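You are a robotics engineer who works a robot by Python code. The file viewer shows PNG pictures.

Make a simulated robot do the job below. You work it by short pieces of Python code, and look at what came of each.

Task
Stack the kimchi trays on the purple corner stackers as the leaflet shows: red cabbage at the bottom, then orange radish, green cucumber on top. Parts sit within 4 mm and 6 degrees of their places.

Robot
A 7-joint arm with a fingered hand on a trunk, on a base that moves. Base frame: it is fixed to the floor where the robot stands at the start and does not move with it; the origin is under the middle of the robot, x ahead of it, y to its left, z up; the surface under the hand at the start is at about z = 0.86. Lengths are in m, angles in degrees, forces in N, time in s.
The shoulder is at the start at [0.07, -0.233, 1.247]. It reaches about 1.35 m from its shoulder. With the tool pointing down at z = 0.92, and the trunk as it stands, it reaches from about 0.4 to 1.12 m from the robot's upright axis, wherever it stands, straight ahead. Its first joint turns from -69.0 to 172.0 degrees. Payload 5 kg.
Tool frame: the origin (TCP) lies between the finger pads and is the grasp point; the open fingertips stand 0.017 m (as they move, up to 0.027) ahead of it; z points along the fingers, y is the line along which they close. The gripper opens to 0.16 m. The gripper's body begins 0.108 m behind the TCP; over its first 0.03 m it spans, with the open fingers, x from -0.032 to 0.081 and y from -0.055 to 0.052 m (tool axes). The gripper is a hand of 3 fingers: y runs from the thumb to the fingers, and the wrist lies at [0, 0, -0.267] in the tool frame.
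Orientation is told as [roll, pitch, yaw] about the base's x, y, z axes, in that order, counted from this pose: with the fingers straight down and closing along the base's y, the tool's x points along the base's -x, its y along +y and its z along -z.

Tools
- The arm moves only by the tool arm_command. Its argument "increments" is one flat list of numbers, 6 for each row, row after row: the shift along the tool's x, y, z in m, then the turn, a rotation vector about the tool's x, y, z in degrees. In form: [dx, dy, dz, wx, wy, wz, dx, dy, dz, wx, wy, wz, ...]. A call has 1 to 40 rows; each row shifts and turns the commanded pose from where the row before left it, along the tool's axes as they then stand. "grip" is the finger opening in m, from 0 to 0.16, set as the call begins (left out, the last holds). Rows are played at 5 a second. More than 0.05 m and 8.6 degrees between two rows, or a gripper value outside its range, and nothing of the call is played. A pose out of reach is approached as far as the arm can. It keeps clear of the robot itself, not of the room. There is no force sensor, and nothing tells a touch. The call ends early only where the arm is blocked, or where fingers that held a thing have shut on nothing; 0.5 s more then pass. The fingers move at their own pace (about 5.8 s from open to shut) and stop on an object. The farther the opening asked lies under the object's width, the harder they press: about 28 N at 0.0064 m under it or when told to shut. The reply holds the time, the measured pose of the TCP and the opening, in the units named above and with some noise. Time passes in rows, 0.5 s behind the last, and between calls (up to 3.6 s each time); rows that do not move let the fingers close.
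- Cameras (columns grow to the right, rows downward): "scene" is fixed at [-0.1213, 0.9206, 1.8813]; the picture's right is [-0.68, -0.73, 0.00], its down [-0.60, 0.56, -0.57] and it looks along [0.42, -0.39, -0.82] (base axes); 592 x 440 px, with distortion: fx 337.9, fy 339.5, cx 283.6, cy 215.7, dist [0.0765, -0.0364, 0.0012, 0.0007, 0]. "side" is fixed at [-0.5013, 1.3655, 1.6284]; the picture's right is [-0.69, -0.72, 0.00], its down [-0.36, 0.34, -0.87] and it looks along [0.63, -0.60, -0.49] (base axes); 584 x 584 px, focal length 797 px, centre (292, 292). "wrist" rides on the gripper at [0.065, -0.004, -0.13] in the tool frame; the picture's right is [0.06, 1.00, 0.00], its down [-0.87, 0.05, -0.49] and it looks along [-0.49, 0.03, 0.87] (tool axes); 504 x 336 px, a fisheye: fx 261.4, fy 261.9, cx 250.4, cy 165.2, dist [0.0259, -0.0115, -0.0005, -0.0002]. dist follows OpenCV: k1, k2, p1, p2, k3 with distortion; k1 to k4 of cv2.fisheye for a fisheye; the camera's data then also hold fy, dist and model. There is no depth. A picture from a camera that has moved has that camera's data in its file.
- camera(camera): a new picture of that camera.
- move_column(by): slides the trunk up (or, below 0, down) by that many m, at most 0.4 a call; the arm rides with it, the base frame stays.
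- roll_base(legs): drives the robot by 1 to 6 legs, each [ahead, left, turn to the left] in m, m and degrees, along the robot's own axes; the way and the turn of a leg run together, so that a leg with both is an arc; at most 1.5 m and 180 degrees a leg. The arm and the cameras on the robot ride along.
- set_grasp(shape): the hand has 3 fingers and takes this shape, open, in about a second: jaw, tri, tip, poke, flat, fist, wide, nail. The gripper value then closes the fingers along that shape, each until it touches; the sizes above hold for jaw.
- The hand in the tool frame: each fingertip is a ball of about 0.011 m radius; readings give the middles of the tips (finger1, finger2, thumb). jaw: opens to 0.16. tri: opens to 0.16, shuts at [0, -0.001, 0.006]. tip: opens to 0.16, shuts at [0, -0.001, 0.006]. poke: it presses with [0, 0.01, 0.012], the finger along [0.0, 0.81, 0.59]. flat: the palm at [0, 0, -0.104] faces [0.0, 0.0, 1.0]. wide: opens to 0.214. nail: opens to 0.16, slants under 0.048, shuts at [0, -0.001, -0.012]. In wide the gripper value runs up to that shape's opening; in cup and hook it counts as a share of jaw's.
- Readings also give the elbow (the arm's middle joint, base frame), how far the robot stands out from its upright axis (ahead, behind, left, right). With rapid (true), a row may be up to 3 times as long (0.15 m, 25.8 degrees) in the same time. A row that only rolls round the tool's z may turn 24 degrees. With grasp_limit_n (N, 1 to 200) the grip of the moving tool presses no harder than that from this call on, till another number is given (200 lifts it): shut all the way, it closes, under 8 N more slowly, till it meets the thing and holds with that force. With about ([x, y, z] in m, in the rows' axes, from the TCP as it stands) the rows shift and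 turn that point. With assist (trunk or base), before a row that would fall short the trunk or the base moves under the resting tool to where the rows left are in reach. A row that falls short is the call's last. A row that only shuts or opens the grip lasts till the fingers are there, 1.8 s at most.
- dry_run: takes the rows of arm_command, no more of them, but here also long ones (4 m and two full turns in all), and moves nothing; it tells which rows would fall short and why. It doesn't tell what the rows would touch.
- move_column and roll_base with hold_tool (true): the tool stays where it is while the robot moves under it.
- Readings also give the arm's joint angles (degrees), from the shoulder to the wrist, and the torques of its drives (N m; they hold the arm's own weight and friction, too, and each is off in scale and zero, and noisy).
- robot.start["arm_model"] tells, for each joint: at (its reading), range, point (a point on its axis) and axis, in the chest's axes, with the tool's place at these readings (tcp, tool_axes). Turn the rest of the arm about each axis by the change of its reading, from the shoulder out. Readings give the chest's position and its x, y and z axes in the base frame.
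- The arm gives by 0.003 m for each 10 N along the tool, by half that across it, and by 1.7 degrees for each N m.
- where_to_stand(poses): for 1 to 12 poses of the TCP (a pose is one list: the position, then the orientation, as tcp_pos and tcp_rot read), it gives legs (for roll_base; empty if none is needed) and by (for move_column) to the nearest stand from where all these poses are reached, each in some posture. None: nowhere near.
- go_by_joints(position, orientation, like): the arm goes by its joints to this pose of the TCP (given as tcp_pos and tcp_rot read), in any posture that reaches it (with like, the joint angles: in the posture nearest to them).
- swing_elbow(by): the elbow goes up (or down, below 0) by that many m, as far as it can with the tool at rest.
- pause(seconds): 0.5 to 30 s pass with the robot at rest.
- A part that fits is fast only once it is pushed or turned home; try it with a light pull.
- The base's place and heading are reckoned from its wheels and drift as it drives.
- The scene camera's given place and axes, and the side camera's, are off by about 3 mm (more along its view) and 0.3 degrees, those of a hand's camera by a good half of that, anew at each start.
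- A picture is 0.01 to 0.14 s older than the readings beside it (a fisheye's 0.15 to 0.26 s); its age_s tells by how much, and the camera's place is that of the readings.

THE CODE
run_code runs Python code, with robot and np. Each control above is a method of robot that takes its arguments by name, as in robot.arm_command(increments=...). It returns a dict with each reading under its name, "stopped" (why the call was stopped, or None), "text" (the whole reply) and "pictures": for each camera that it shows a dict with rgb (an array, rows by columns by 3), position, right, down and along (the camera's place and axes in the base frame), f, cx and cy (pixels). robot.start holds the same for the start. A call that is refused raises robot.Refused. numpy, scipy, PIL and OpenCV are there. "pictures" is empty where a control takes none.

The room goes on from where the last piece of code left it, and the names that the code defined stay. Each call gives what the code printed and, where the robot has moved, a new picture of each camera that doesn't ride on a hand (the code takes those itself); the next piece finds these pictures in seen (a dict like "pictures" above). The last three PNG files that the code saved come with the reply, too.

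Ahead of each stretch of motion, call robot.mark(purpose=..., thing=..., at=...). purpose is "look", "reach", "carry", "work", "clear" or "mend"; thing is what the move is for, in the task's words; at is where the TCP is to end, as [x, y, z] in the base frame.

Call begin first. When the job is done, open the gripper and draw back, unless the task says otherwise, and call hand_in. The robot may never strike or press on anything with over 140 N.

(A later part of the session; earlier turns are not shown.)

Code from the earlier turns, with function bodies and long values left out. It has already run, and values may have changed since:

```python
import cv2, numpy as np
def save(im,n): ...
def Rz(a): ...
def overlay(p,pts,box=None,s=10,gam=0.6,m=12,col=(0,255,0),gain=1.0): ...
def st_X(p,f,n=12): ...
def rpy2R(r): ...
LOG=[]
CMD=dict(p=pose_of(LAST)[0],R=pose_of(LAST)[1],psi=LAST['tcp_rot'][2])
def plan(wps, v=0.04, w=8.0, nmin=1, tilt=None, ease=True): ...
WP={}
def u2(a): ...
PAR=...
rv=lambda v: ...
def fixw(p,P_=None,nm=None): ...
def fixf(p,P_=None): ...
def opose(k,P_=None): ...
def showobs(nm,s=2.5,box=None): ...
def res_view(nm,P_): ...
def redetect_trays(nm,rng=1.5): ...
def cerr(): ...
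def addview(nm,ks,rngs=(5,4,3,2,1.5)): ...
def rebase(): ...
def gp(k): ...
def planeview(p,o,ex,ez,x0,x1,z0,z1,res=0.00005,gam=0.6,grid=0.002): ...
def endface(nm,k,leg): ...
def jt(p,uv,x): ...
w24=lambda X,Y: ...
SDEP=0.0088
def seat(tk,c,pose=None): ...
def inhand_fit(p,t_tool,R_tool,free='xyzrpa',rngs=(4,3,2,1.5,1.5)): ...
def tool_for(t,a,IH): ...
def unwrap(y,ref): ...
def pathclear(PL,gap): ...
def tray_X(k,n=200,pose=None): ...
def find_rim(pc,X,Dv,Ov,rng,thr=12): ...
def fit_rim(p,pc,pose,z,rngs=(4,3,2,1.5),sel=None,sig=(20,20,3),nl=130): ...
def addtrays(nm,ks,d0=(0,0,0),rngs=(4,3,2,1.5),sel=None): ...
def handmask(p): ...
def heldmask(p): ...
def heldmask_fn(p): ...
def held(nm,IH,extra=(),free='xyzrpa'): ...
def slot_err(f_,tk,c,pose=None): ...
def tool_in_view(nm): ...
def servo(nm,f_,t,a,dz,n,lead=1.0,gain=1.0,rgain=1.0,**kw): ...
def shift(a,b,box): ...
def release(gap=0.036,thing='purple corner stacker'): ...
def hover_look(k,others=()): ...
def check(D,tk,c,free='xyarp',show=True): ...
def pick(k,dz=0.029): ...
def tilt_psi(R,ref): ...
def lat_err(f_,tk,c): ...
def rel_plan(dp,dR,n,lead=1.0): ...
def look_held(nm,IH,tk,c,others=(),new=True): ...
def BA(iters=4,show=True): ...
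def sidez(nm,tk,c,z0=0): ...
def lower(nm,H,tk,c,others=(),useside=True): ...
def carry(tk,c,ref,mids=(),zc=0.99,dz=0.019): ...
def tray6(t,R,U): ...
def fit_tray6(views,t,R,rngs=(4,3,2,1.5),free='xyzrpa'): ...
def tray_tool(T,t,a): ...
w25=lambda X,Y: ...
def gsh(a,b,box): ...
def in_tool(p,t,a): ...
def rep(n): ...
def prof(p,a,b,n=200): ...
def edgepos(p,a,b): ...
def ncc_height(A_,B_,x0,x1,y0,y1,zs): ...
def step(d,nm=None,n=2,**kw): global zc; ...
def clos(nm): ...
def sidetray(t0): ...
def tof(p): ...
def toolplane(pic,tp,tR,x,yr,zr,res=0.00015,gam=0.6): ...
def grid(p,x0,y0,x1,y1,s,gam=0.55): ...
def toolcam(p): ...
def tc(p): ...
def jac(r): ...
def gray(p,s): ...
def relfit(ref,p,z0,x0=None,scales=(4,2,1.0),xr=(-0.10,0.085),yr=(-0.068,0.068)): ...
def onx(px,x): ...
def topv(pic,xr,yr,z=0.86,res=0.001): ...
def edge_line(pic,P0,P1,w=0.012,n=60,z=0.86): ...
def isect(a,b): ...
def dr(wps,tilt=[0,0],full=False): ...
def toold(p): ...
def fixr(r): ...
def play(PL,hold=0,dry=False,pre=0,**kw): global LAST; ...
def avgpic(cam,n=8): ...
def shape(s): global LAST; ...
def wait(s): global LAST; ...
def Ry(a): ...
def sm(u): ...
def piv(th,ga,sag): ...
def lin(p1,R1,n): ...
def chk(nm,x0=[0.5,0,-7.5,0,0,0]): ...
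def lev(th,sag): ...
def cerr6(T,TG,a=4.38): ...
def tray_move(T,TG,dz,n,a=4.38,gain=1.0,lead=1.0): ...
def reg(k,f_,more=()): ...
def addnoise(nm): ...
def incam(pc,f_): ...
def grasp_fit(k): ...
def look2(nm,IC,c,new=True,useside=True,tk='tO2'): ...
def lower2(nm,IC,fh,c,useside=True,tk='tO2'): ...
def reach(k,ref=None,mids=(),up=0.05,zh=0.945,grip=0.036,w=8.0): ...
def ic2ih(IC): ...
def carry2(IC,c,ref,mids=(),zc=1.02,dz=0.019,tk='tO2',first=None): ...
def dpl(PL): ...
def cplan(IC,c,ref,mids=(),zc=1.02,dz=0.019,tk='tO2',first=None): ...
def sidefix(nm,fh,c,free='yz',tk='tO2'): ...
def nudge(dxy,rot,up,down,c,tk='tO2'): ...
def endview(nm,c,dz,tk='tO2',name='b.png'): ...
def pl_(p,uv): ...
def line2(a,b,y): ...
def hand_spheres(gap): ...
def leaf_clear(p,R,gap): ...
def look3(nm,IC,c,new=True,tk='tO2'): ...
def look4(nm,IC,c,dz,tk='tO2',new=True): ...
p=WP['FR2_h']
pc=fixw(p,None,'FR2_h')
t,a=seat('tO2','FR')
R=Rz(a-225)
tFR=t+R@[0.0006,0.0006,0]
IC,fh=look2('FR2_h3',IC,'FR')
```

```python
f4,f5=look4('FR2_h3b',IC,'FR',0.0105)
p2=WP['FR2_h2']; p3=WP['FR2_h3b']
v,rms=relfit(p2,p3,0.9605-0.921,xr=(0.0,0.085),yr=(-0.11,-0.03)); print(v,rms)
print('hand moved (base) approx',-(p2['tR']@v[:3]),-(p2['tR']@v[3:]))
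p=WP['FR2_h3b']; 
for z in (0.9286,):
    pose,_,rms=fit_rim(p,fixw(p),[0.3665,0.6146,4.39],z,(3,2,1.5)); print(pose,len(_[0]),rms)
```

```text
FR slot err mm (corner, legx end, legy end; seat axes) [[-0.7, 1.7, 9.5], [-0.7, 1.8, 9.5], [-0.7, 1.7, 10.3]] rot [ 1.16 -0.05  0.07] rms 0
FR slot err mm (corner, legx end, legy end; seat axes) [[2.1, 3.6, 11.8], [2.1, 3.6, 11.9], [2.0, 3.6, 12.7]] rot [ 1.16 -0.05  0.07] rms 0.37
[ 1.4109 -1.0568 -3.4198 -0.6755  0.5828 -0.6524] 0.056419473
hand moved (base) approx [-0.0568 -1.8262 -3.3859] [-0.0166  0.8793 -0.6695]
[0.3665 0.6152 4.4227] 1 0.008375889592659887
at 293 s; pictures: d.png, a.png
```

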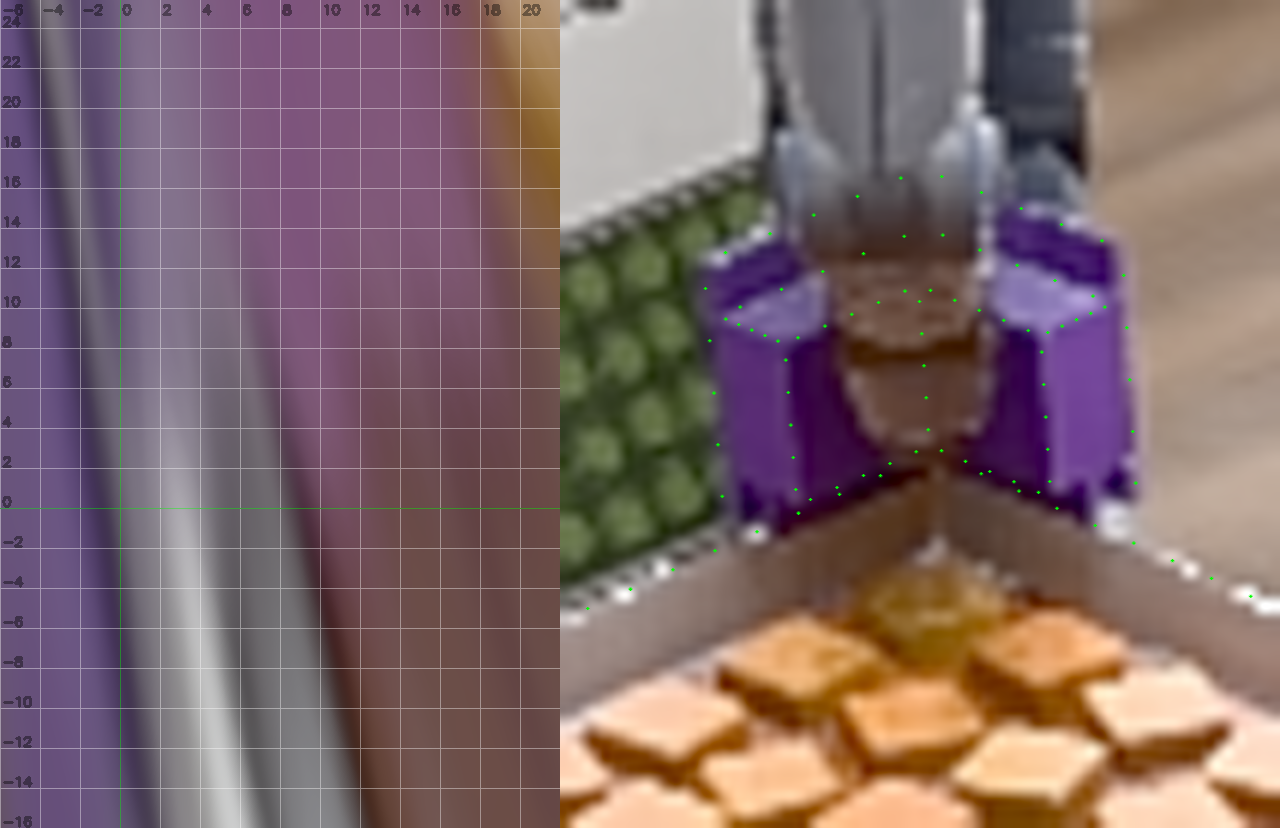

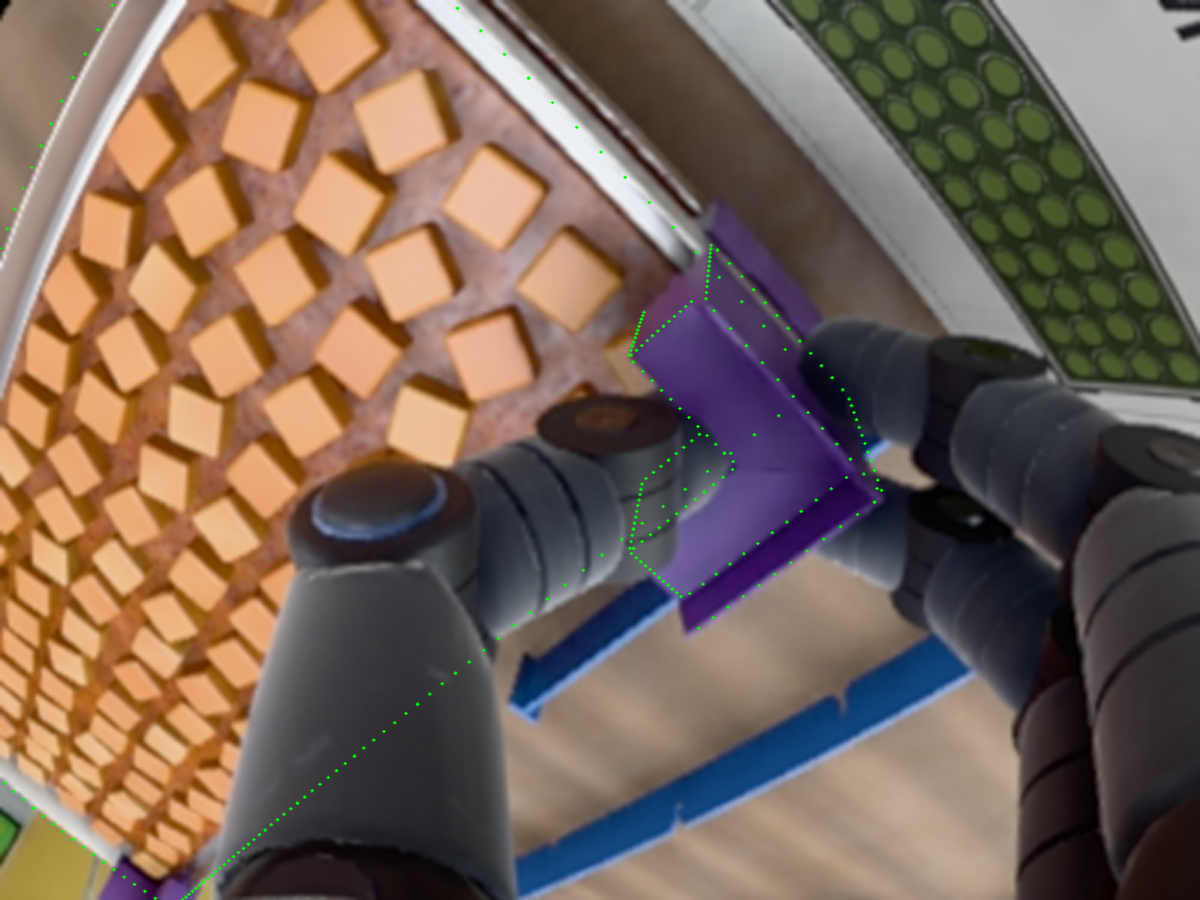

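```python
t,a=seat('tO2','FR'); R=Rz(a-225)
rebase(); p0,R0,ps=CMD['p'].copy(),CMD['R'].copy(),CMD['psi']; d=R@[-0.0007,-0.0013,0]; w=R@[-0.7,0.2,0]; pv=t+R@[0.015,0.015,0.011]
PL=[(pv+rv(w*u)@(p0-pv)+d*u+[0,0,-z],rv(w*u)@R0,ps) for u,z in((0.7,0.0003),(1,0.001),(1,0.0035),(1,0.007),(1,0.0105),(1,0.0125))]
robot.mark(purpose='carry',thing='purple corner stacker',at=PL[-1][0].tolist()); play(PL)
IC,fh=look2('FR2_h4',IC,'FR')
v,rms=relfit(WP['FR2_h3b'],WP['FR2_h4'],0.958-0.921,x0=[0,0,-10,0,0,0],xr=(0.0,0.085),yr=(-0.11,-0.03)); print(-(p2['tR']@v[:3]),-(p2['tR']@v[3:]),rms)
```

```text
t 294.1 stop None pos [0.5912, 0.5459, 0.9476] rot [1.6, -0.7, -129.94] gap 0.0138 
  err mm [0.1 1.1 1.9] q [101.9, 31.2, -130.5, 91.7, -56.9, 7.8, -149.4] 
  tq [62.83, -4.56, 10.75, -0.81, -0.16, -1.55, -0.32] tips [[0.015, 0.0144, 0.0051], [-0.0148, 0.0167, 0.0049], [-0.0002, -0.0161, 0.0034]] chest [-0.2556, 0.485, 1.4664]
FR2_h4 tO2 [0.3675 0.6131 4.3769] d [ 0.9615 -1.3714 -0.0161] 63 0.54
...: 0.43, 'FR2_h': 0.14, 'FR2_h2': 0.12, 'FR2_h3': 0.19, 'FR2_h4': 0.12}
tO2 [366.62 614.4    4.39  48.35] +- [0.43 0.41 0.05 0.25]
n_FR2_h4 [-0.32  0.78  0.87  0.01  0.13 -0.03] +- [0.5  0.66 0.43 0.11 0.07 0.13]
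FR slot err mm (corner, legx end, legy end; seat axes) [[-0.2, 1.1, -0.9], [-0.2, 1.2, -0.7], [-0.4, 1.0, 0.3]] rot [ 1.75 -0.27  0.2 ] rms 0.32
FR slot err mm (corner, legx end, legy end; seat axes) [[0.3, 0.1, -0.2], [0.3, 0.2, 0.2], [0.1, 0.1, 0.3]] rot [ 0.79 -0.61  0.17] rms 0.33
[  2.0877   0.1946 -10.0597] [-0.4229 -1.3273  0.1173] 0.060734574
at 294 s; pictures: scene, side, a.png
```

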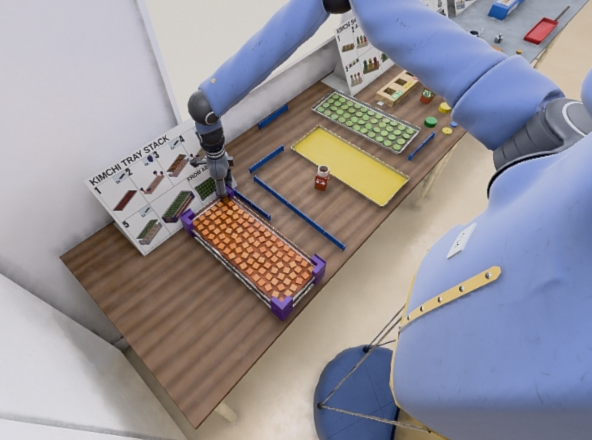

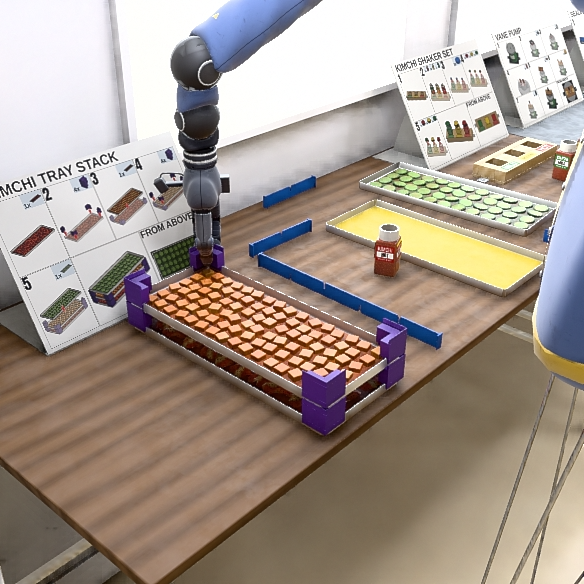

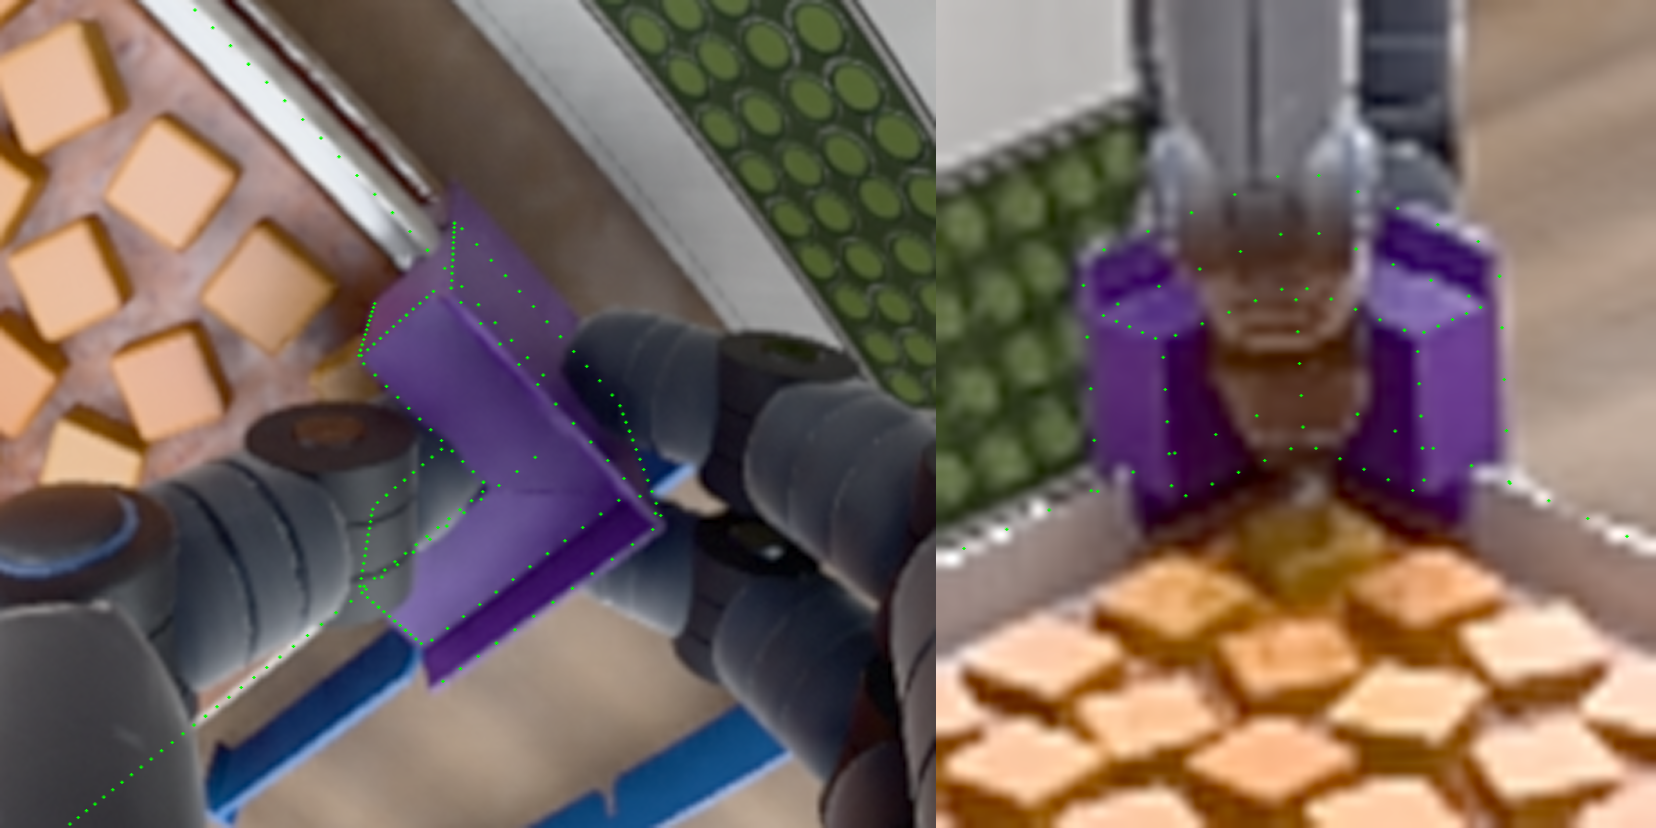

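```python
S=avgpic('scene',12); Dd=avgpic('side',12)
save(topv(fixf(S),(0.1,0.95),(-0.55,0.45),z=0.875,res=0.0008),'a.png')
save(topv(fixf(Dd),(0.1,0.95),(-0.55,0.45),z=0.875,res=0.0008),'b.png')
print(PAR['tG'],PAR['tY'],PAR['tO'],PAR['zt'])
for i,(r,c) in enumerate(LOG):
    print(i,r['clock'],r.get('shape'),r['tcp_pos'],r['tcp_rot'],r['finger_gap'],r['joint torques'][:3])
```

```text
3538, 0.8434, 0.8762] [-0.1, 0.0, -179.3] 0.1891 [47.65, -2.93, 7.28]
45 110.2 wide [0.3537, 0.8426, 0.8761] [-0.1, 0.1, -179.3] 0.1901 [40.85, -2.45, 4.53]
46 111.0 wide [0.3532, 0.8425, 0.8768] [-0.1, 0.0, -179.3] 0.1886 [63.23, -5.08, 13.7]
47 111.7 wide [0.3534, 0.8421, 0.8772] [-0.1, -0.1, -179.3] 0.1879 [71.14, -5.5, 17.25]
48 113.2 wide [0.3539, 0.8443, 0.8934] [-0.4, 0.2, -179.6] 0.1594 [46.59, -2.35, 7.98]
49 114.3 wide [0.3556, 0.8413, 0.9026] [0.1, 0.0, -179.5] 0.159 [62.82, -4.66, 13.78]
50 115.8 wide [0.3556, 0.8413, 0.9023] [0.1, 0.0, -179.5] 0.1271 [63.12, -4.24, 14.03]
51 116.6 wide [0.3539, 0.8443, 0.8929] [0.1, -0.1, -179.5] 0.1264 [63.03, -4.78, 13.54]
52 117.4 wide [0.3553, 0.8452, 0.8928] [0.3, 0.1, -179.5] 0.1275 [58.29, -3.56, 12.1]
53 118.3 wide [0.3536, 0.8461, 0.9034] [0.2, 0.0, -179.5] 0.1279 [62.96, -4.06, 14.29]
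54 119.5 wide [0.3539, 0.8461, 0.9033] [0.2, 0.0, -179.5] 0.2016 [63.08, -4.24, 14.06]
55 120.9 wide [0.3548, 0.8426, 0.88] [0.2, 0.0, -179.5] 0.1993 [62.58, -4.69, 13.91]
56 121.9 wide [0.3548, 0.845, 0.8704] [0.2, -0.1, -179.5] 0.1993 [63.27, -5.46, 13.77]
57 124.1 wide [0.354, 0.8456, 0.8717] [-0.2, 0.0, -179.4] 0.19 [59.88, -4.6, 12.2]
58 125.4 wide [0.354, 0.8457, 0.8716] [-0.1, 0.0, -179.4] 0.1916 [59.99, -4.01, 12.31]
59 126.7 wide [0.354, 0.8456, 0.8721] [-0.3, 0.0, -179.4] 0.189 [59.61, -4.3, 11.88]
60 128.0 wide [0.354, 0.8457, 0.8722] [-0.2, 0.0, -179.4] 0.1891 [59.19, -4.51, 11.55]
61 129.3 wide [0.354, 0.8458, 0.8721] [-0.1, 0.0, -179.4] 0.1901 [59.81, -4.38, 11.87]
62 130.6 wide [0.354, 0.8458, 0.8721] [-0.1, 0.0, -179.4] 0.1901 [59.29, -4.09, 11.79]
63 138.2 wide [0.3547, 0.8448, 0.8718] [-0.1, 0.0, -179.4] 0.1894 [62.86, -3.33, 12.78]
64 138.9 wide [0.3547, 0.8448, 0.8721] [-0.1, -0.1, -179.4] 0.1894 [66.89, -3.49, 14.15]
65 139.8 wide [0.3551, 0.8442, 0.8739] [-0.1, -0.1, -179.5] 0.1885 [68.74, -5.59, 16.05]
66 140.5 wide [0.355, 0.844, 0.8754] [-0.1, -0.1, -179.5] 0.1883 [68.62, -5.26, 15.98]
67 141.4 wide [0.354, 0.8448, 0.8775] [-0.1, -0.1, -179.5] 0.1865 [67.67, -6.16, 16.05]
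68 142.0 wide [0.354, 0.8447, 0.877] [-0.1, -0.1, -179.5] 0.1865 [59.75, -5.72, 13.07]
69 143.9 wide [0.354, 0.8446, 0.8772] [0.0, 0.0, -179.5] 0.1866 [60.68, -5.24, 13.18]
70 144.7 wide [0.3544, 0.8442, 0.8749] [-0.1, 0.1, -179.5] 0.1871 [45.48, -3.01, 5.93]
71 145.4 wide [0.3545, 0.8447, 0.8745] [-0.1, 0.1, -179.5] 0.1875 [42.21, -1.89, 4.57]
72 145.8 wide [0.3544, 0.8448, 0.8747] [-0.3, 0.1, -179.5] 0.1876 [37.95, -2.26, 3.36]
73 146.5 wide [0.3557, 0.8459, 0.8722] [-0.4, 0.0, -179.6] 0.1885 [36.18, -1.79, 2.48]
74 147.1 wide [0.3555, 0.8447, 0.8714] [-0.5, 0.0, -179.5] 0.1893 [34.97, -2.59, 1.72]
75 147.8 wide [0.3563, 0.8446, 0.8687] [-0.4, 0.0, -179.6] 0.1898 [33.49, -3.39, 1.82]
76 148.8 wide [0.3549, 0.8439, 0.8714] [-0.1, -0.1, -179.5] 0.1882 [60.09, -4.52, 12.75]
77 150.6 wide [0.355, 0.8442, 0.8825] [0.0, -0.2, -179.4] 0.1864 [73.58, -5.64, 18.03]
78 155.8 wide [0.3549, 0.8437, 0.9033] [0.0, -0.2, -179.4] 0.1617 [62.6, -4.91, 14.11]
79 156.7 wide [0.3549, 0.8437, 0.903] [0.0, -0.2, -179.4] 0.2026 [62.84, -4.54, 14.08]
80 157.9 wide [0.3531, 0.8458, 0.8791] [0.0, -0.2, -179.4] 0.2026 [63.66, -4.56, 14.19]
81 158.8 wide [0.3541, 0.8451, 0.8744] [0.0, -0.2, -179.4] 0.2026 [63.29, -5.16, 13.76]
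82 159.5 wide [0.3554, 0.8472, 0.8698] [0.0, -0.2, -179.4] 0.2026 [63.33, -5.32, 13.71]
83 161.5 jaw [0.3554, 0.8465, 0.8779] [-0.5, 0.3, -179.5] 0.1601 [65.97, -7.01, 15.92]
84 167.7 wide [0.5277, 0.3282, 0.9479] [-0.3, 0.0, 56.4] 0.0406 [64.26, -4.82, 14.7]
85 169.2 wide [0.525, 0.3297, 0.89] [0.0, 0.1, 56.3] 0.0406 [65.67, -3.09, 14.19]
86 171.2 wide [0.5249, 0.3296, 0.8901] [0.0, 0.1, 56.3] 0.0167 [65.04, -3.83, 14.48]
87 173.2 wide [0.4704, 0.4201, 1.0016] [0.2, 0.0, 47.8] 0.0163 [63.28, -4.35, 15.03]
88 177.9 wide [0.5494, 0.9957, 0.8933] [-0.2, 0.0, 56.46] 0.0163 [75.64, -6.22, 8.24]
89 178.5 wide [0.5493, 0.9952, 0.8902] [-0.2, -0.1, 56.46] 0.0155 [74.46, -6.79, 8.38]
90 180.2 wide [0.5477, 0.9922, 0.8898] [-0.2, -0.1, 56.46] 0.0372 [76.14, -6.86, 8.52]
91 185.3 wide [0.5021, 0.8543, 0.8986] [0.0, -0.3, -179.64] 0.2038 [73.07, -3.01, 12.15]
92 186.4 wide [0.498, 0.8526, 0.8669] [0.4, 0.0, -179.14] 0.2004 [75.19, -3.16, 12.45]
93 187.5 wide [0.4992, 0.8537, 0.8687] [0.4, 0.3, -179.14] 0.1927 [71.7, -3.69, 11.34]
94 190.7 wide [0.4867, 0.9265, 0.9202] [0.2, 7.6, -168.04] 0.1915 [82.74, -2.22, 14.56]
95 191.9 wide [0.4871, 0.9272, 0.9088] [0.3, 6.2, -167.84] 0.1915 [78.52, -3.56, 13.45]
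96 193.0 wide [0.4878, 0.9267, 0.9071] [0.3, 6.1, -167.74] 0.2126 [72.44, -2.14, 11.83]
97 194.9 wide [0.3477, 0.8988, 0.8855] [0.0, 6.5, -168.44] 0.2116 [66.58, -2.55, 12.92]
98 196.0 wide [0.3479, 0.8988, 0.8857] [0.0, 6.4, -168.44] 0.2006 [66.44, -2.22, 13.08]
99 197.2 wide [0.3478, 0.8994, 0.8861] [0.3, 6.4, -168.54] 0.1928 [64.27, -3.56, 12.9]
100 198.7 wide [0.3465, 0.8983, 0.8887] [0.1, 5.3, -168.34] 0.1923 [79.6, -1.6, 17.11]
101 203.8 wide [0.3653, 0.6146, 0.9384] [-0.3, -0.2, -175.94] 0.1934 [70.79, -5.39, 16.54]
102 205.3 wide [0.3671, 0.6141, 0.9236] [0.6, -0.3, -175.84] 0.1934 [70.66, -4.87, 16.89]
103 206.6 wide [0.3678, 0.6145, 0.9109] [0.5, -0.2, -175.84] 0.194 [62.14, -4.73, 14.82]
104 207.6 wide [0.3676, 0.6143, 0.907] [0.6, -0.3, -175.84] 0.2135 [61.16, -4.05, 13.14]
105 210.3 wide [0.4205, 0.53, 1.03] [-0.2, -0.3, 125.26] 0.2133 [56.82, -7.11, 14.01]
106 218.9 jaw [0.7747, 0.0235, 0.9494] [0.3, 0.1, -114.84] 0.037 [55.34, -3.79, 11.43]
107 220.4 jaw [0.7728, 0.0295, 0.8868] [-0.1, -0.2, -114.34] 0.037 [57.93, 0.86, 10.82]
108 222.3 jaw [0.7729, 0.0295, 0.8872] [-0.1, -0.1, -114.34] 0.0165 [57.28, 0.59, 11.0]
109 228.6 jaw [0.5772, 0.7161, 0.9637] [2.3, -1.1, -40.44] 0.0165 [72.01, -3.73, 14.28]
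110 229.4 jaw [0.5771, 0.715, 0.9584] [0.9, -0.8, -40.04] 0.0165 [73.75, -3.61, 14.53]
111 230.6 jaw [0.5761, 0.7159, 0.9459] [1.0, -0.2, -40.04] 0.0165 [72.25, -3.5, 14.09]
112 231.7 jaw [0.577, 0.7167, 0.9475] [1.0, -0.2, -40.14] 0.0352 [73.49, -4.09, 14.01]
113 239.1 jaw [0.2494, -0.1033, 0.9482] [0.2, -0.1, -124.74] 0.0352 [-6.86, -1.88, 13.42]
114 241.0 jaw [0.2527, -0.1008, 0.8994] [12.9, -0.1, -124.94] 0.0352 [-8.61, -1.42, 12.82]
115 243.2 jaw [0.2532, -0.1003, 0.8991] [12.9, -0.1, -124.94] 0.0161 [-8.53, -1.79, 12.43]
116 250.1 jaw [0.1383, 0.6815, 0.9787] [11.9, 1.8, 52.36] 0.016 [54.21, -3.18, 12.93]
117 251.0 jaw [0.1411, 0.6811, 0.9726] [11.9, 2.2, 52.56] 0.016 [55.33, -4.11, 13.09]
118 252.4 jaw [0.1423, 0.6835, 0.9629] [11.3, 2.9, 52.36] 0.0172 [45.02, -4.78, 8.67]
119 253.9 jaw [0.1439, 0.6796, 0.955] [12.4, 1.3, 52.16] 0.0172 [54.0, -3.59, 12.38]
120 255.0 jaw [0.1456, 0.6811, 0.9563] [12.5, 1.4, 52.16] 0.0371 [53.88, -3.3, 13.12]
121 260.9 jaw [0.7808, 0.3924, 0.9414] [9.2, -3.3, -32.84] 0.0369 [66.15, -3.89, 14.31]
122 262.4 jaw [0.7882, 0.3923, 0.8937] [9.5, -3.8, -33.44] 0.0369 [68.11, -1.11, 13.73]
123 264.5 jaw [0.7881, 0.3923, 0.8937] [9.5, -3.8, -33.44] 0.0161 [67.16, -1.52, 13.53]
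124 270.5 jaw [0.1581, 0.51, 0.9734] [9.9, -4.1, 137.76] 0.0151 [51.73, -4.22, 11.7]
125 271.9 jaw [0.1576, 0.5111, 0.9628] [9.8, -4.1, 137.66] 0.0151 [50.7, -3.84, 11.34]
126 273.0 jaw [0.158, 0.5136, 0.9571] [9.9, -4.1, 137.66] 0.0171 [41.08, -3.36, 6.64]
127 274.5 jaw [0.1579, 0.5148, 0.9482] [9.1, -4.9, 137.76] 0.0158 [47.54, -4.18, 9.99]
128 275.6 jaw [0.1566, 0.5144, 0.9512] [9.2, -4.9, 137.76] 0.037 [50.99, -3.61, 11.38]
129 281.1 jaw [0.5519, 0.9933, 0.9458] [-0.4, 0.0, 56.66] 0.0357 [77.47, -4.57, 9.34]
130 283.4 jaw [0.5518, 0.993, 0.8906] [-0.1, 0.0, 56.76] 0.0357 [76.03, -6.73, 8.23]
131 285.2 jaw [0.5518, 0.9932, 0.8902] [-0.1, 0.0, 56.76] 0.0149 [76.64, -6.07, 8.3]
132 291.1 jaw [0.5872, 0.544, 0.9653] [2.5, 0.2, -129.44] 0.0135 [65.59, -7.98, 13.42]
133 291.9 jaw [0.59, 0.5485, 0.9605] [1.0, -0.6, -129.44] 0.0135 [68.11, -6.17, 13.4]
134 292.7 jaw [0.5901, 0.5453, 0.9582] [0.9, -1.1, -129.94] 0.0135 [68.04, -6.43, 13.37]
135 294.1 jaw [0.5912, 0.5459, 0.9476] [1.6, -0.7, -129.94] 0.0138 [62.83, -4.56, 10.75]
at 294 s; pictures: a.png, b.png
```

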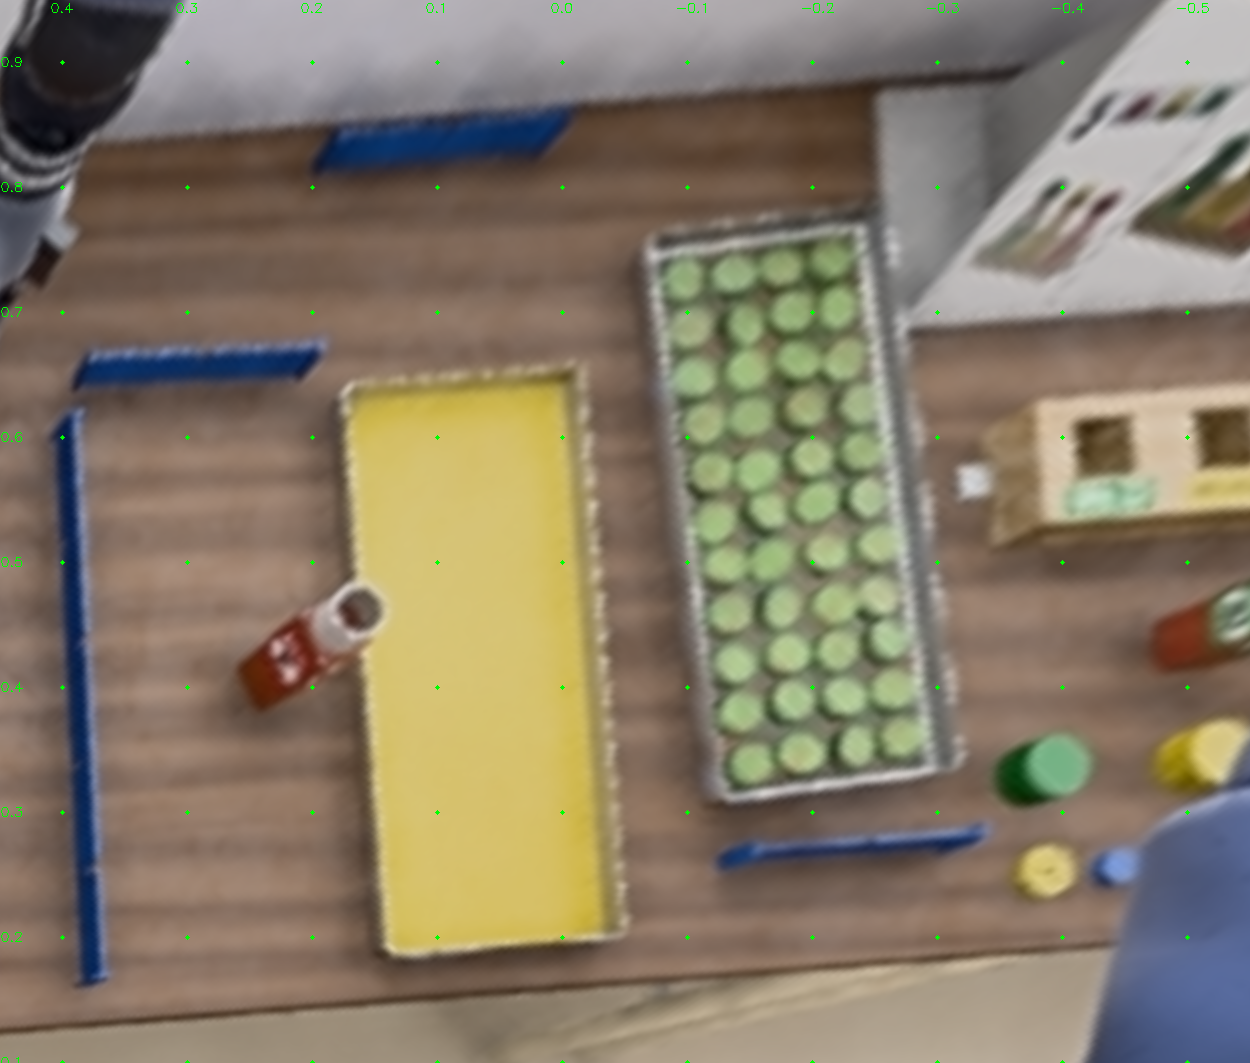

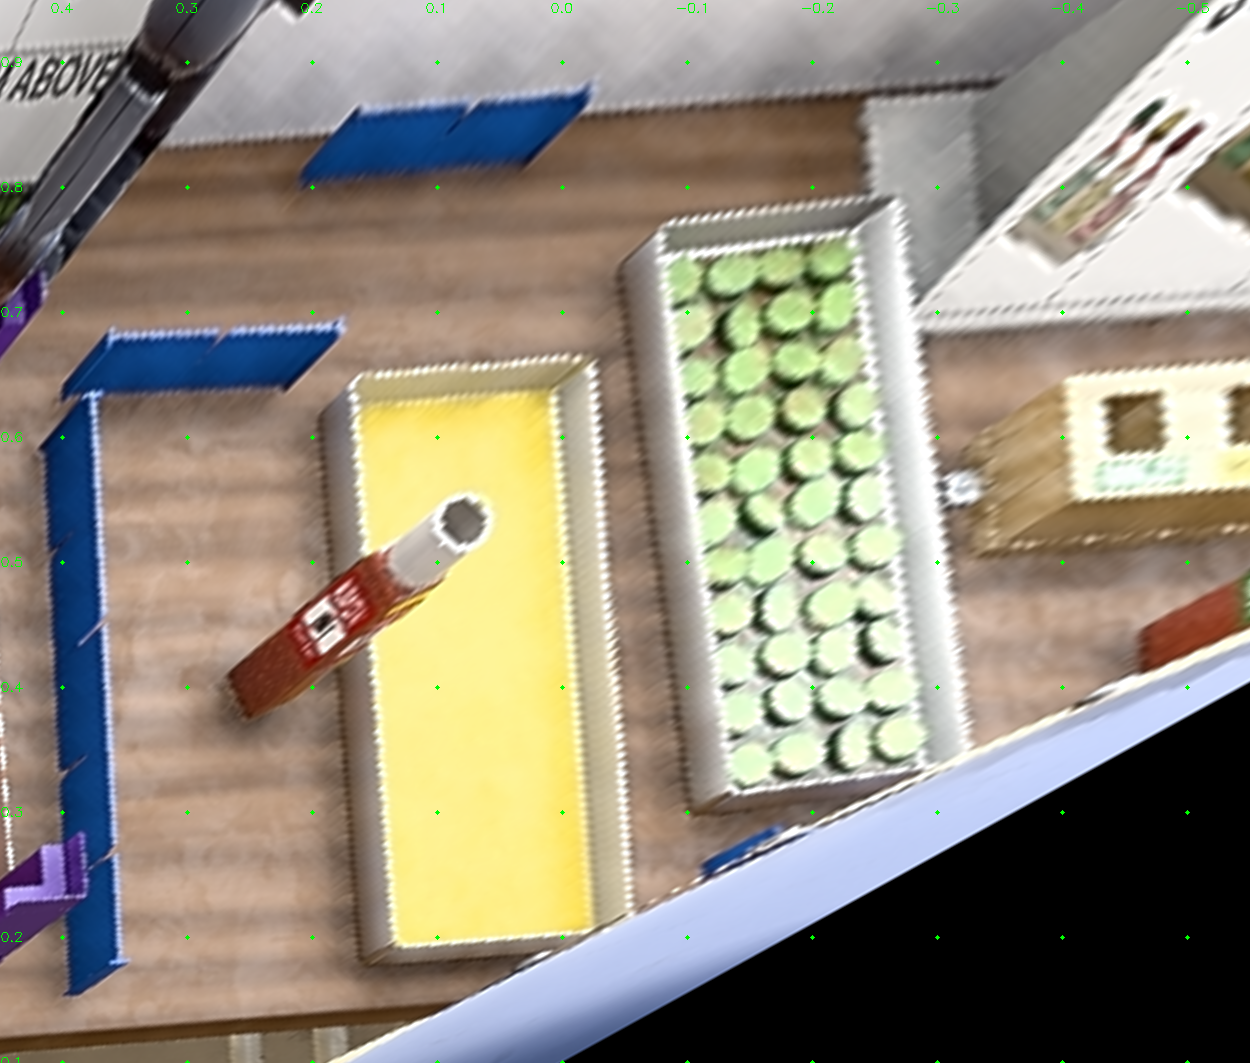

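```python
print(PAR['tG'],PAR['tY'],PAR['zt'])
tG0,aG=opose('tG')
TG0=fit_tray6([(Dd,fixf(Dd)),(S,fixf(S))],tG0,Rz(aG),(2,1.5),free='xya')
for i in (91,92,93,94,95,96,97,98,99,100,101,113,114,115): r,c=LOG[i]; print(i,r['joint angles'],r['fingertips'],np.round(c['p'],4))
print([k for k in WP])
rebase(); c=CMD['p']; p0=CMD['psi']; g=TG0[0]-0.16*u2(aG); print(g)
PL=plan([[c[0],c[1],c[2]+0.05,p0],[c[0]-0.01,c[1]-0.01,1.045,p0],[0.44,-0.08,1.05,192],[g[0],g[1],1.0,180+aG],[g[0],g[1],0.94,180+aG]],v=0.045,tilt=[0,0])
print(dpl(PL)); print(np.round([np.r_[p,ps,leaf_clear(p,R,min(0.16,0.034+0.0056*(i+2)))[0]] for i,(p,R,ps) in enumerate(PL)],3))
```

```text
[ 545.2647 -186.5801    7.6388    0.    ] [420.0513  66.84     4.4724  -0.0001] [860.6391]
tray [ 545.8 -186.6  860.6] [0.   0.   7.57] n [258, 234] rms 0.21
91 [94.2, 3.6, -126.9, 74.0, -55.5, 13.5, -85.8] [[0.0146, 0.1127, -0.009], [-0.0147, 0.1132, -0.0093], [0.0003, -0.113, -0.0094]] [0.4998 0.8526 0.897 ]
92 [92.1, 2.7, -127.8, 72.4, -54.6, 12.4, -86.5] [[0.0151, 0.1101, -0.0064], [-0.0146, 0.1095, -0.0065], [-0.0003, -0.1109, -0.0092]] [0.499  0.8546 0.8692]
93 [92.2, 2.7, -127.8, 72.6, -54.6, 12.1, -86.4] [[0.0147, 0.1042, -0.003], [-0.015, 0.1041, -0.0032], [0.0005, -0.105, -0.0035]] [0.499  0.8546 0.8692]
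94 [96.1, -2.9, -127.5, 73.6, -54.9, 7.9, -91.0] [[0.0151, 0.1053, -0.0028], [-0.015, 0.1047, -0.0024], [0.0005, -0.105, -0.0035]] [0.4874 0.9263 0.9187]
95 [95.2, -3.3, -127.8, 71.7, -54.6, 9.5, -92.3] [[0.0155, 0.104, -0.0035], [-0.015, 0.1047, -0.0024], [0.0005, -0.105, -0.0035]] [0.4885 0.9265 0.9077]
96 [95.1, -3.4, -128.1, 71.5, -54.3, 9.7, -92.3] [[0.0145, 0.1171, -0.0112], [-0.0146, 0.1181, -0.0106], [0.0002, -0.1182, -0.0149]] [0.4871 0.9272 0.9078]
97 [94.6, -2.4, -125.5, 89.3, -55.8, -1.6, -78.3] [[0.015, 0.119, -0.0125], [-0.0154, 0.1196, -0.0117], [-0.0003, -0.1188, -0.0152]] [0.3486 0.8982 0.8856]
98 [94.7, -2.4, -125.5, 89.3, -55.8, -1.5, -78.4] [[0.0138, 0.1107, -0.0072], [-0.0147, 0.1118, -0.0076], [0.0, -0.112, -0.0088]] [0.3469 0.8986 0.8858]
99 [94.7, -2.5, -125.5, 89.2, -56.0, -1.3, -78.3] [[0.0155, 0.105, -0.0034], [-0.0149, 0.1062, -0.004], [-0.0008, -0.1069, -0.0054]] [0.3469 0.8986 0.8858]
100 [94.8, -2.3, -125.4, 89.3, -55.5, -0.3, -78.7] [[0.0155, 0.105, -0.0034], [-0.0154, 0.1042, -0.0034], [-0.0008, -0.1069, -0.0054]] [0.3474 0.8993 0.8946]
101 [99.8, 27.4, -126.1, 115.5, -57.7, -5.2, -78.9] [[0.0155, 0.105, -0.0034], [-0.0154, 0.1042, -0.0034], [0.0004, -0.1059, -0.0048]] [0.3656 0.6147 0.933 ]
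113 [87.3, 114.8, -109.8, 120.3, -70.0, -10.6, 149.6] [[0.015, 0.0266, 0.0067], [-0.0161, 0.0276, 0.0058], [-0.0001, -0.0291, 0.0035]] [ 0.2504 -0.1041  0.945 ]
114 [87.6, 115.9, -120.2, 124.1, -54.6, -27.9, 147.1] [[0.015, 0.0266, 0.0067], [-0.0149, 0.0271, 0.0059], [-0.0001, -0.0291, 0.0035]] [ 0.2527 -0.1012  0.8988]
115 [87.6, 115.9, -120.2, 124.1, -54.6, -27.9, 147.1] [[0.0149, 0.0158, 0.0066], [-0.0154, 0.0178, 0.0063], [-0.0006, -0.0201, 0.0035]] [ 0.2527 -0.1012  0.8988]
['w1', 'B_h', 'B_h2', 'w0', 'B_h3', 'B_g0', 'B_g', 'FL_h', 'FL_h2', 'FL_s', 'FL_s2', 'F_h', 'F_g', 'NL_h', 'NL_h2', 'NL_h3', 'G_h', 'G_g', 'NR_h', 'NR_h2', 'NR_h3', 'E_h', 'E_g', 'FR_h', 'FR_h2', 'FR_h3', 'O_h', 'O_h2', 'O_g0', 'O_g', 'O_l', 'O_d', 'O_h3', 'O_g2', 'O_l1', 'O_l2', 'O_l3', 'O_l4', 'O_p0', 'O_p1', 'O_p2', 'O_p3', 'O_q0', 'O_q1', 'O_q2', 'O_r0', 'O_r1', 'O_s', 'O_h4', 'O_t0', 'O_t8', 'O_t14', 'O_t20', 'O_t26', 'O_t34', 'O_t60', 'O_tp0', 'O_tp1', 'O_u0', 'O_u1', 'O_u2', 'O_u3', 'O_u4', 'O_v0', 'O_v1', 'O_v2', 'O_v3', 'O_v4', 'O_v5', 'O_v6', 'O_w0', 'O_w1', 'O_wp0', 'O_x0', 'O_j0', 'O_j1', 'O_j2', 'O_j3', 'D_h', 'D_g', 'Z1', 'P_h', 'P_r', 'E_s', 'K0', 'K1', 'K2', 'K3', 'K4', 'K5', 'K6', 'K7', 'K8', 'K9', 'A_h', 'A_g', 'FL2_h', 'FL2_h2', 'FL2_h3', 'H_h', 'H_g0', 'H_g', 'NL2_h', 'NL2_h2', 'NL2_h3', 'NL2_x', 'NL2_h4', 'C_h', 'C_g0', 'C_g', 'NR2_h', 'NR2_h2', 'NR2_h3', 'NR2_h4', 'D2_h', 'D2_g', 'FR2_h', 'FR2_h2', 'FR2_h3', 'FR2_h3b', 'FR2_h4']
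[ 0.3872 -0.2078  0.8606]
23 every row is in reach
[[  0.591   0.546   0.956 230.06    0.027]
 [  0.59    0.545   0.983 230.06    0.039]
 [  0.585   0.538   1.025 229.941   0.064]
 [  0.574   0.497   1.036 227.558   0.081]
 [  0.564   0.455   1.04  224.991   0.102]
 [  0.553   0.412   1.043 222.389   0.136]
 [  0.543   0.37    1.045 219.77    0.172]
 [  0.533   0.327   1.046 217.142   0.206]
 [  0.524   0.284   1.047 214.506   0.236]
 [  0.514   0.241   1.047 211.866   0.27 ]
 [  0.504   0.199   1.048 209.227   0.301]
 [  0.494   0.156   1.048 206.608   0.334]
 [  0.484   0.113   1.047 204.014   0.366]
 [  0.474   0.071   1.047 201.452   0.4  ]
 [  0.463   0.028   1.045 198.932   0.434]
 [  0.452  -0.015   1.043 196.469   0.469]
 [  0.441  -0.057   1.04  194.09    0.504]
 [  0.429  -0.099   1.035 191.859   0.539]
 [  0.415  -0.139   1.027 189.98    0.573]
 [  0.4    -0.176   1.007 188.732   0.602]
 [  0.39   -0.202   0.974 187.853   0.619]
 [  0.387  -0.207   0.949 187.651   0.619]
 [  0.387  -0.208   0.94  187.639   0.618]]
at 294 s; pictures: scene, side
```

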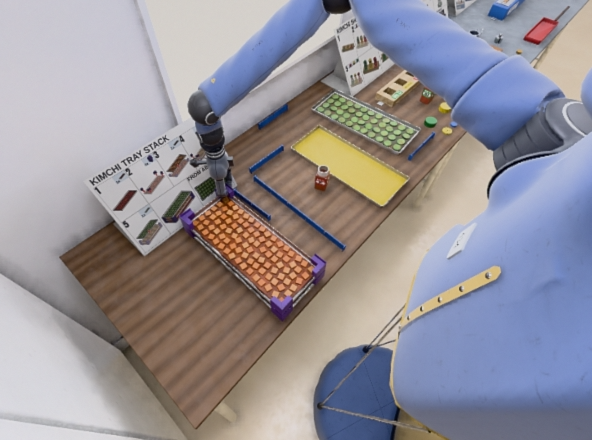

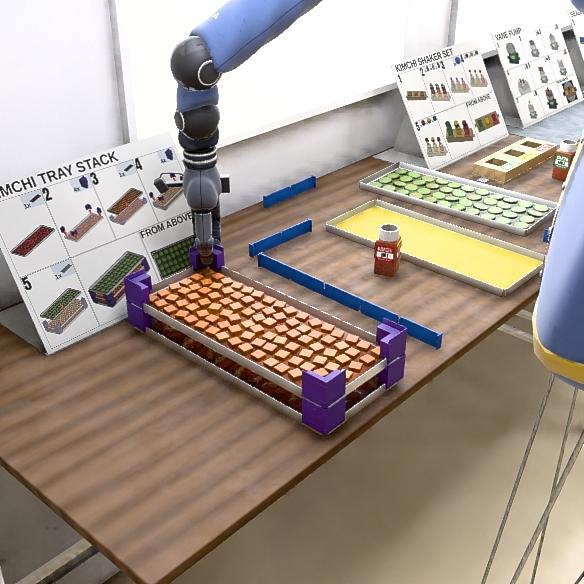

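```python
print([ (j['range']) for j in robot.start['arm_model']['joints']] if 'joints' in robot.start['arm_model'] else robot.start['arm_model'])
def seqtest(psi,mid=None):
    def P(x,y,z,ps,pit=0): return (np.array([x,y,z]),Rz(aG)@Ry(pit)@Rz(-aG)@rpy2R([0,0,ps]),ps)
    c=CMD['p']; p0=CMD['psi']; f=lambda u:p0+(psi-p0)*u
    Q=[(c+[0,0,0.09],CMD['R'],p0),P(0.53,0.3,1.045,f(.33)),P(0.47,0.05,1.045,f(.66)),P(0.40,-0.19,1.02,psi),P(0.387,-0.208,0.869,psi),P(0.389,-0.208,0.903,psi,5),P(0.305,-0.213,0.903,psi-1,5),P(0.305,-0.213,0.893,psi-1,4),P(0.465,-0.195,0.878,psi-1,4),P(0.465,-0.195,0.92,psi-1,0),P(0.46,-0.1,0.99,psi-1),P(0.44,0.1,1.0,psi-2),P(0.40,0.35,1.0,psi-2),P(0.3665,0.6145,0.99,psi-3.2),P(0.3665,0.6145,0.957,psi-3.2)]
    return dpl(Q)
for ps in (187.6,193,200,210,7.6): print(ps,seqtest(ps))
```

```text
{'at': [129.18, 34.8, -107.04, 113.07, -83.7, 31.35, 75.16], 'range': [[-66.0, 170.0], [-23.0, 147.0], [-147.0, 147.0], [2.0, 144.0], [-84.0, 84.0], [-115.0, 115.0], [-172.0, 172.0]], 'point': [[0.0649, -0.1409, 0.0013], [0.0649, -0.2288, 0.0016], [0.1717, -0.3247, 0.0898], [0.444, -0.5187, 0.3], [0.6067, -0.1257, 0.2787], [0.6546, -0.1388, 0.1987], [0.655, -0.1391, 0.1437]], 'axis': [[0.0, -1.0, 0.0035], [0.635, -0.0027, -0.7725], [0.6343, -0.5689, 0.5234], [-0.4779, 0.2435, 0.844], [0.8217, -0.2157, 0.5275], [0.2562, 0.9666, -0.0039], [0.0073, -0.006, -1.0]], 'slides': [False, False, False, False, False, False, False], 'tcp': [0.6566, -0.1404, -0.0681], 'tool_axes': [[-1.0, 0.0, -0.0073], [0.0001, 1.0, -0.006], [0.0073, -0.006, -1.0]]}
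187.6 15 would fall short: row 9 (row 9: joint 7 at its end (1 is at the shoulder); short by 0.006 m and 0.0 degrees; another posture of the arm reaches the last pose; with assist the robot looks for a place from which the rows are in reach)
193 15 would fall short: row 14, 15 (row 14: joint 1, 2 at its end (1 is at the shoulder); short by 0.101 m and 0.0 degrees; another posture of the arm reaches the last pose; with assist the robot looks for a place from which the rows are in reach)
200 15 would fall short: row 14, 15 (row 14: joint 1, 2 at its end (1 is at the shoulder); short by 0.101 m and 0.0 degrees; another posture of the arm reaches the last pose; with assist the robot looks for a place from which the rows are in reach)
210 15 would fall short: row 3, 4, 5, 6, 7, 8, 9, 10, 11, 12 (row 3: joint 3, 7 at its end (1 is at the shoulder); short by 0.018 m and 0.0 degrees; another posture of the arm reaches the last pose; with assist the robot looks for a place from which the rows are in reach)
7.6 15 every row is in reach
at 294 s; pictures: scene, side
```

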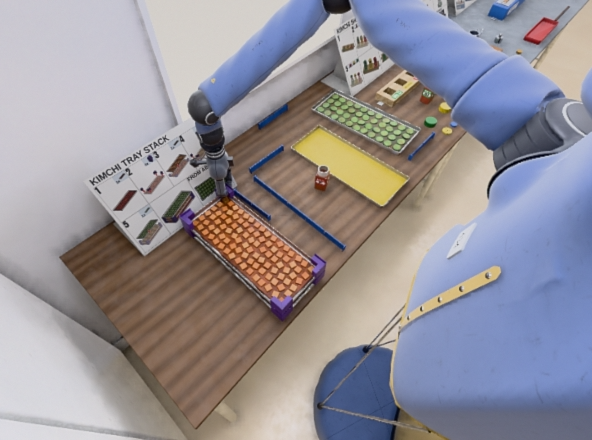

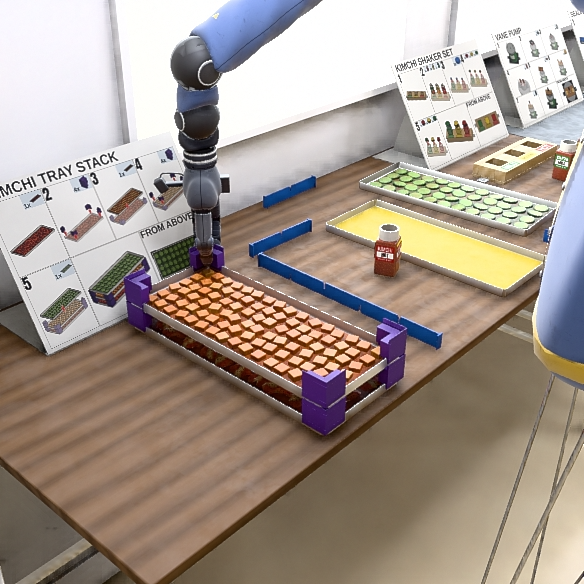

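```python
def P_(x,y,z,ps,pit=0): return (np.array([x,y,z]),Rz(aG)@Ry(pit)@Rz(-aG)@rpy2R([0,0,ps]),ps)
def seq2(carry,psi=7.6):
    c=CMD['p']; p0=CMD['psi']; f=lambda u:p0+(psi-p0)*u
    Q=[(c+[0,0,0.09],CMD['R'],p0),P_(0.53,0.3,1.045,f(.33)),P_(0.47,0.05,1.045,f(.66)),P_(0.40,-0.19,1.02,psi),P_(0.387,-0.208,0.869,psi),P_(0.389,-0.208,0.903,psi,5),P_(0.305,-0.213,0.903,psi-1,5),P_(0.305,-0.213,0.893,psi-1,4),P_(0.465,-0.195,0.878,psi-1,4),P_(0.465,-0.195,0.92,psi-1,0)]+[P_(*q,psi-2) for q in carry]+[P_(0.3665,0.6145,0.99,psi-3.2),P_(0.3665,0.6145,0.957,psi-3.2)]
    return dpl(Q)[:110]
for dx in (-0.05,0,0.05,0.1):
    for z in (0.985,1.0,1.03):
        print(dx,z,seq2([(0.46+dx*.3,-0.1,z-0.01),(0.44+dx,0.1,z),(0.40+dx*.6,0.35,z)]))
```

```text
-0.05 0.985 15 every row is in reach
-0.05 1.0 15 every row is in reach
-0.05 1.03 15 every row is in reach
0 0.985 15 every row is in reach
0 1.0 15 every row is in reach
0 1.03 15 every row is in reach
0.05 0.985 15 every row is in reach
0.05 1.0 15 every row is in reach
0.05 1.03 15 every row is in reach
0.1 0.985 15 every row is in reach
0.1 1.0 15 every row is in reach
0.1 1.03 15 every row is in reach
at 294 s; pictures: scene, side
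```

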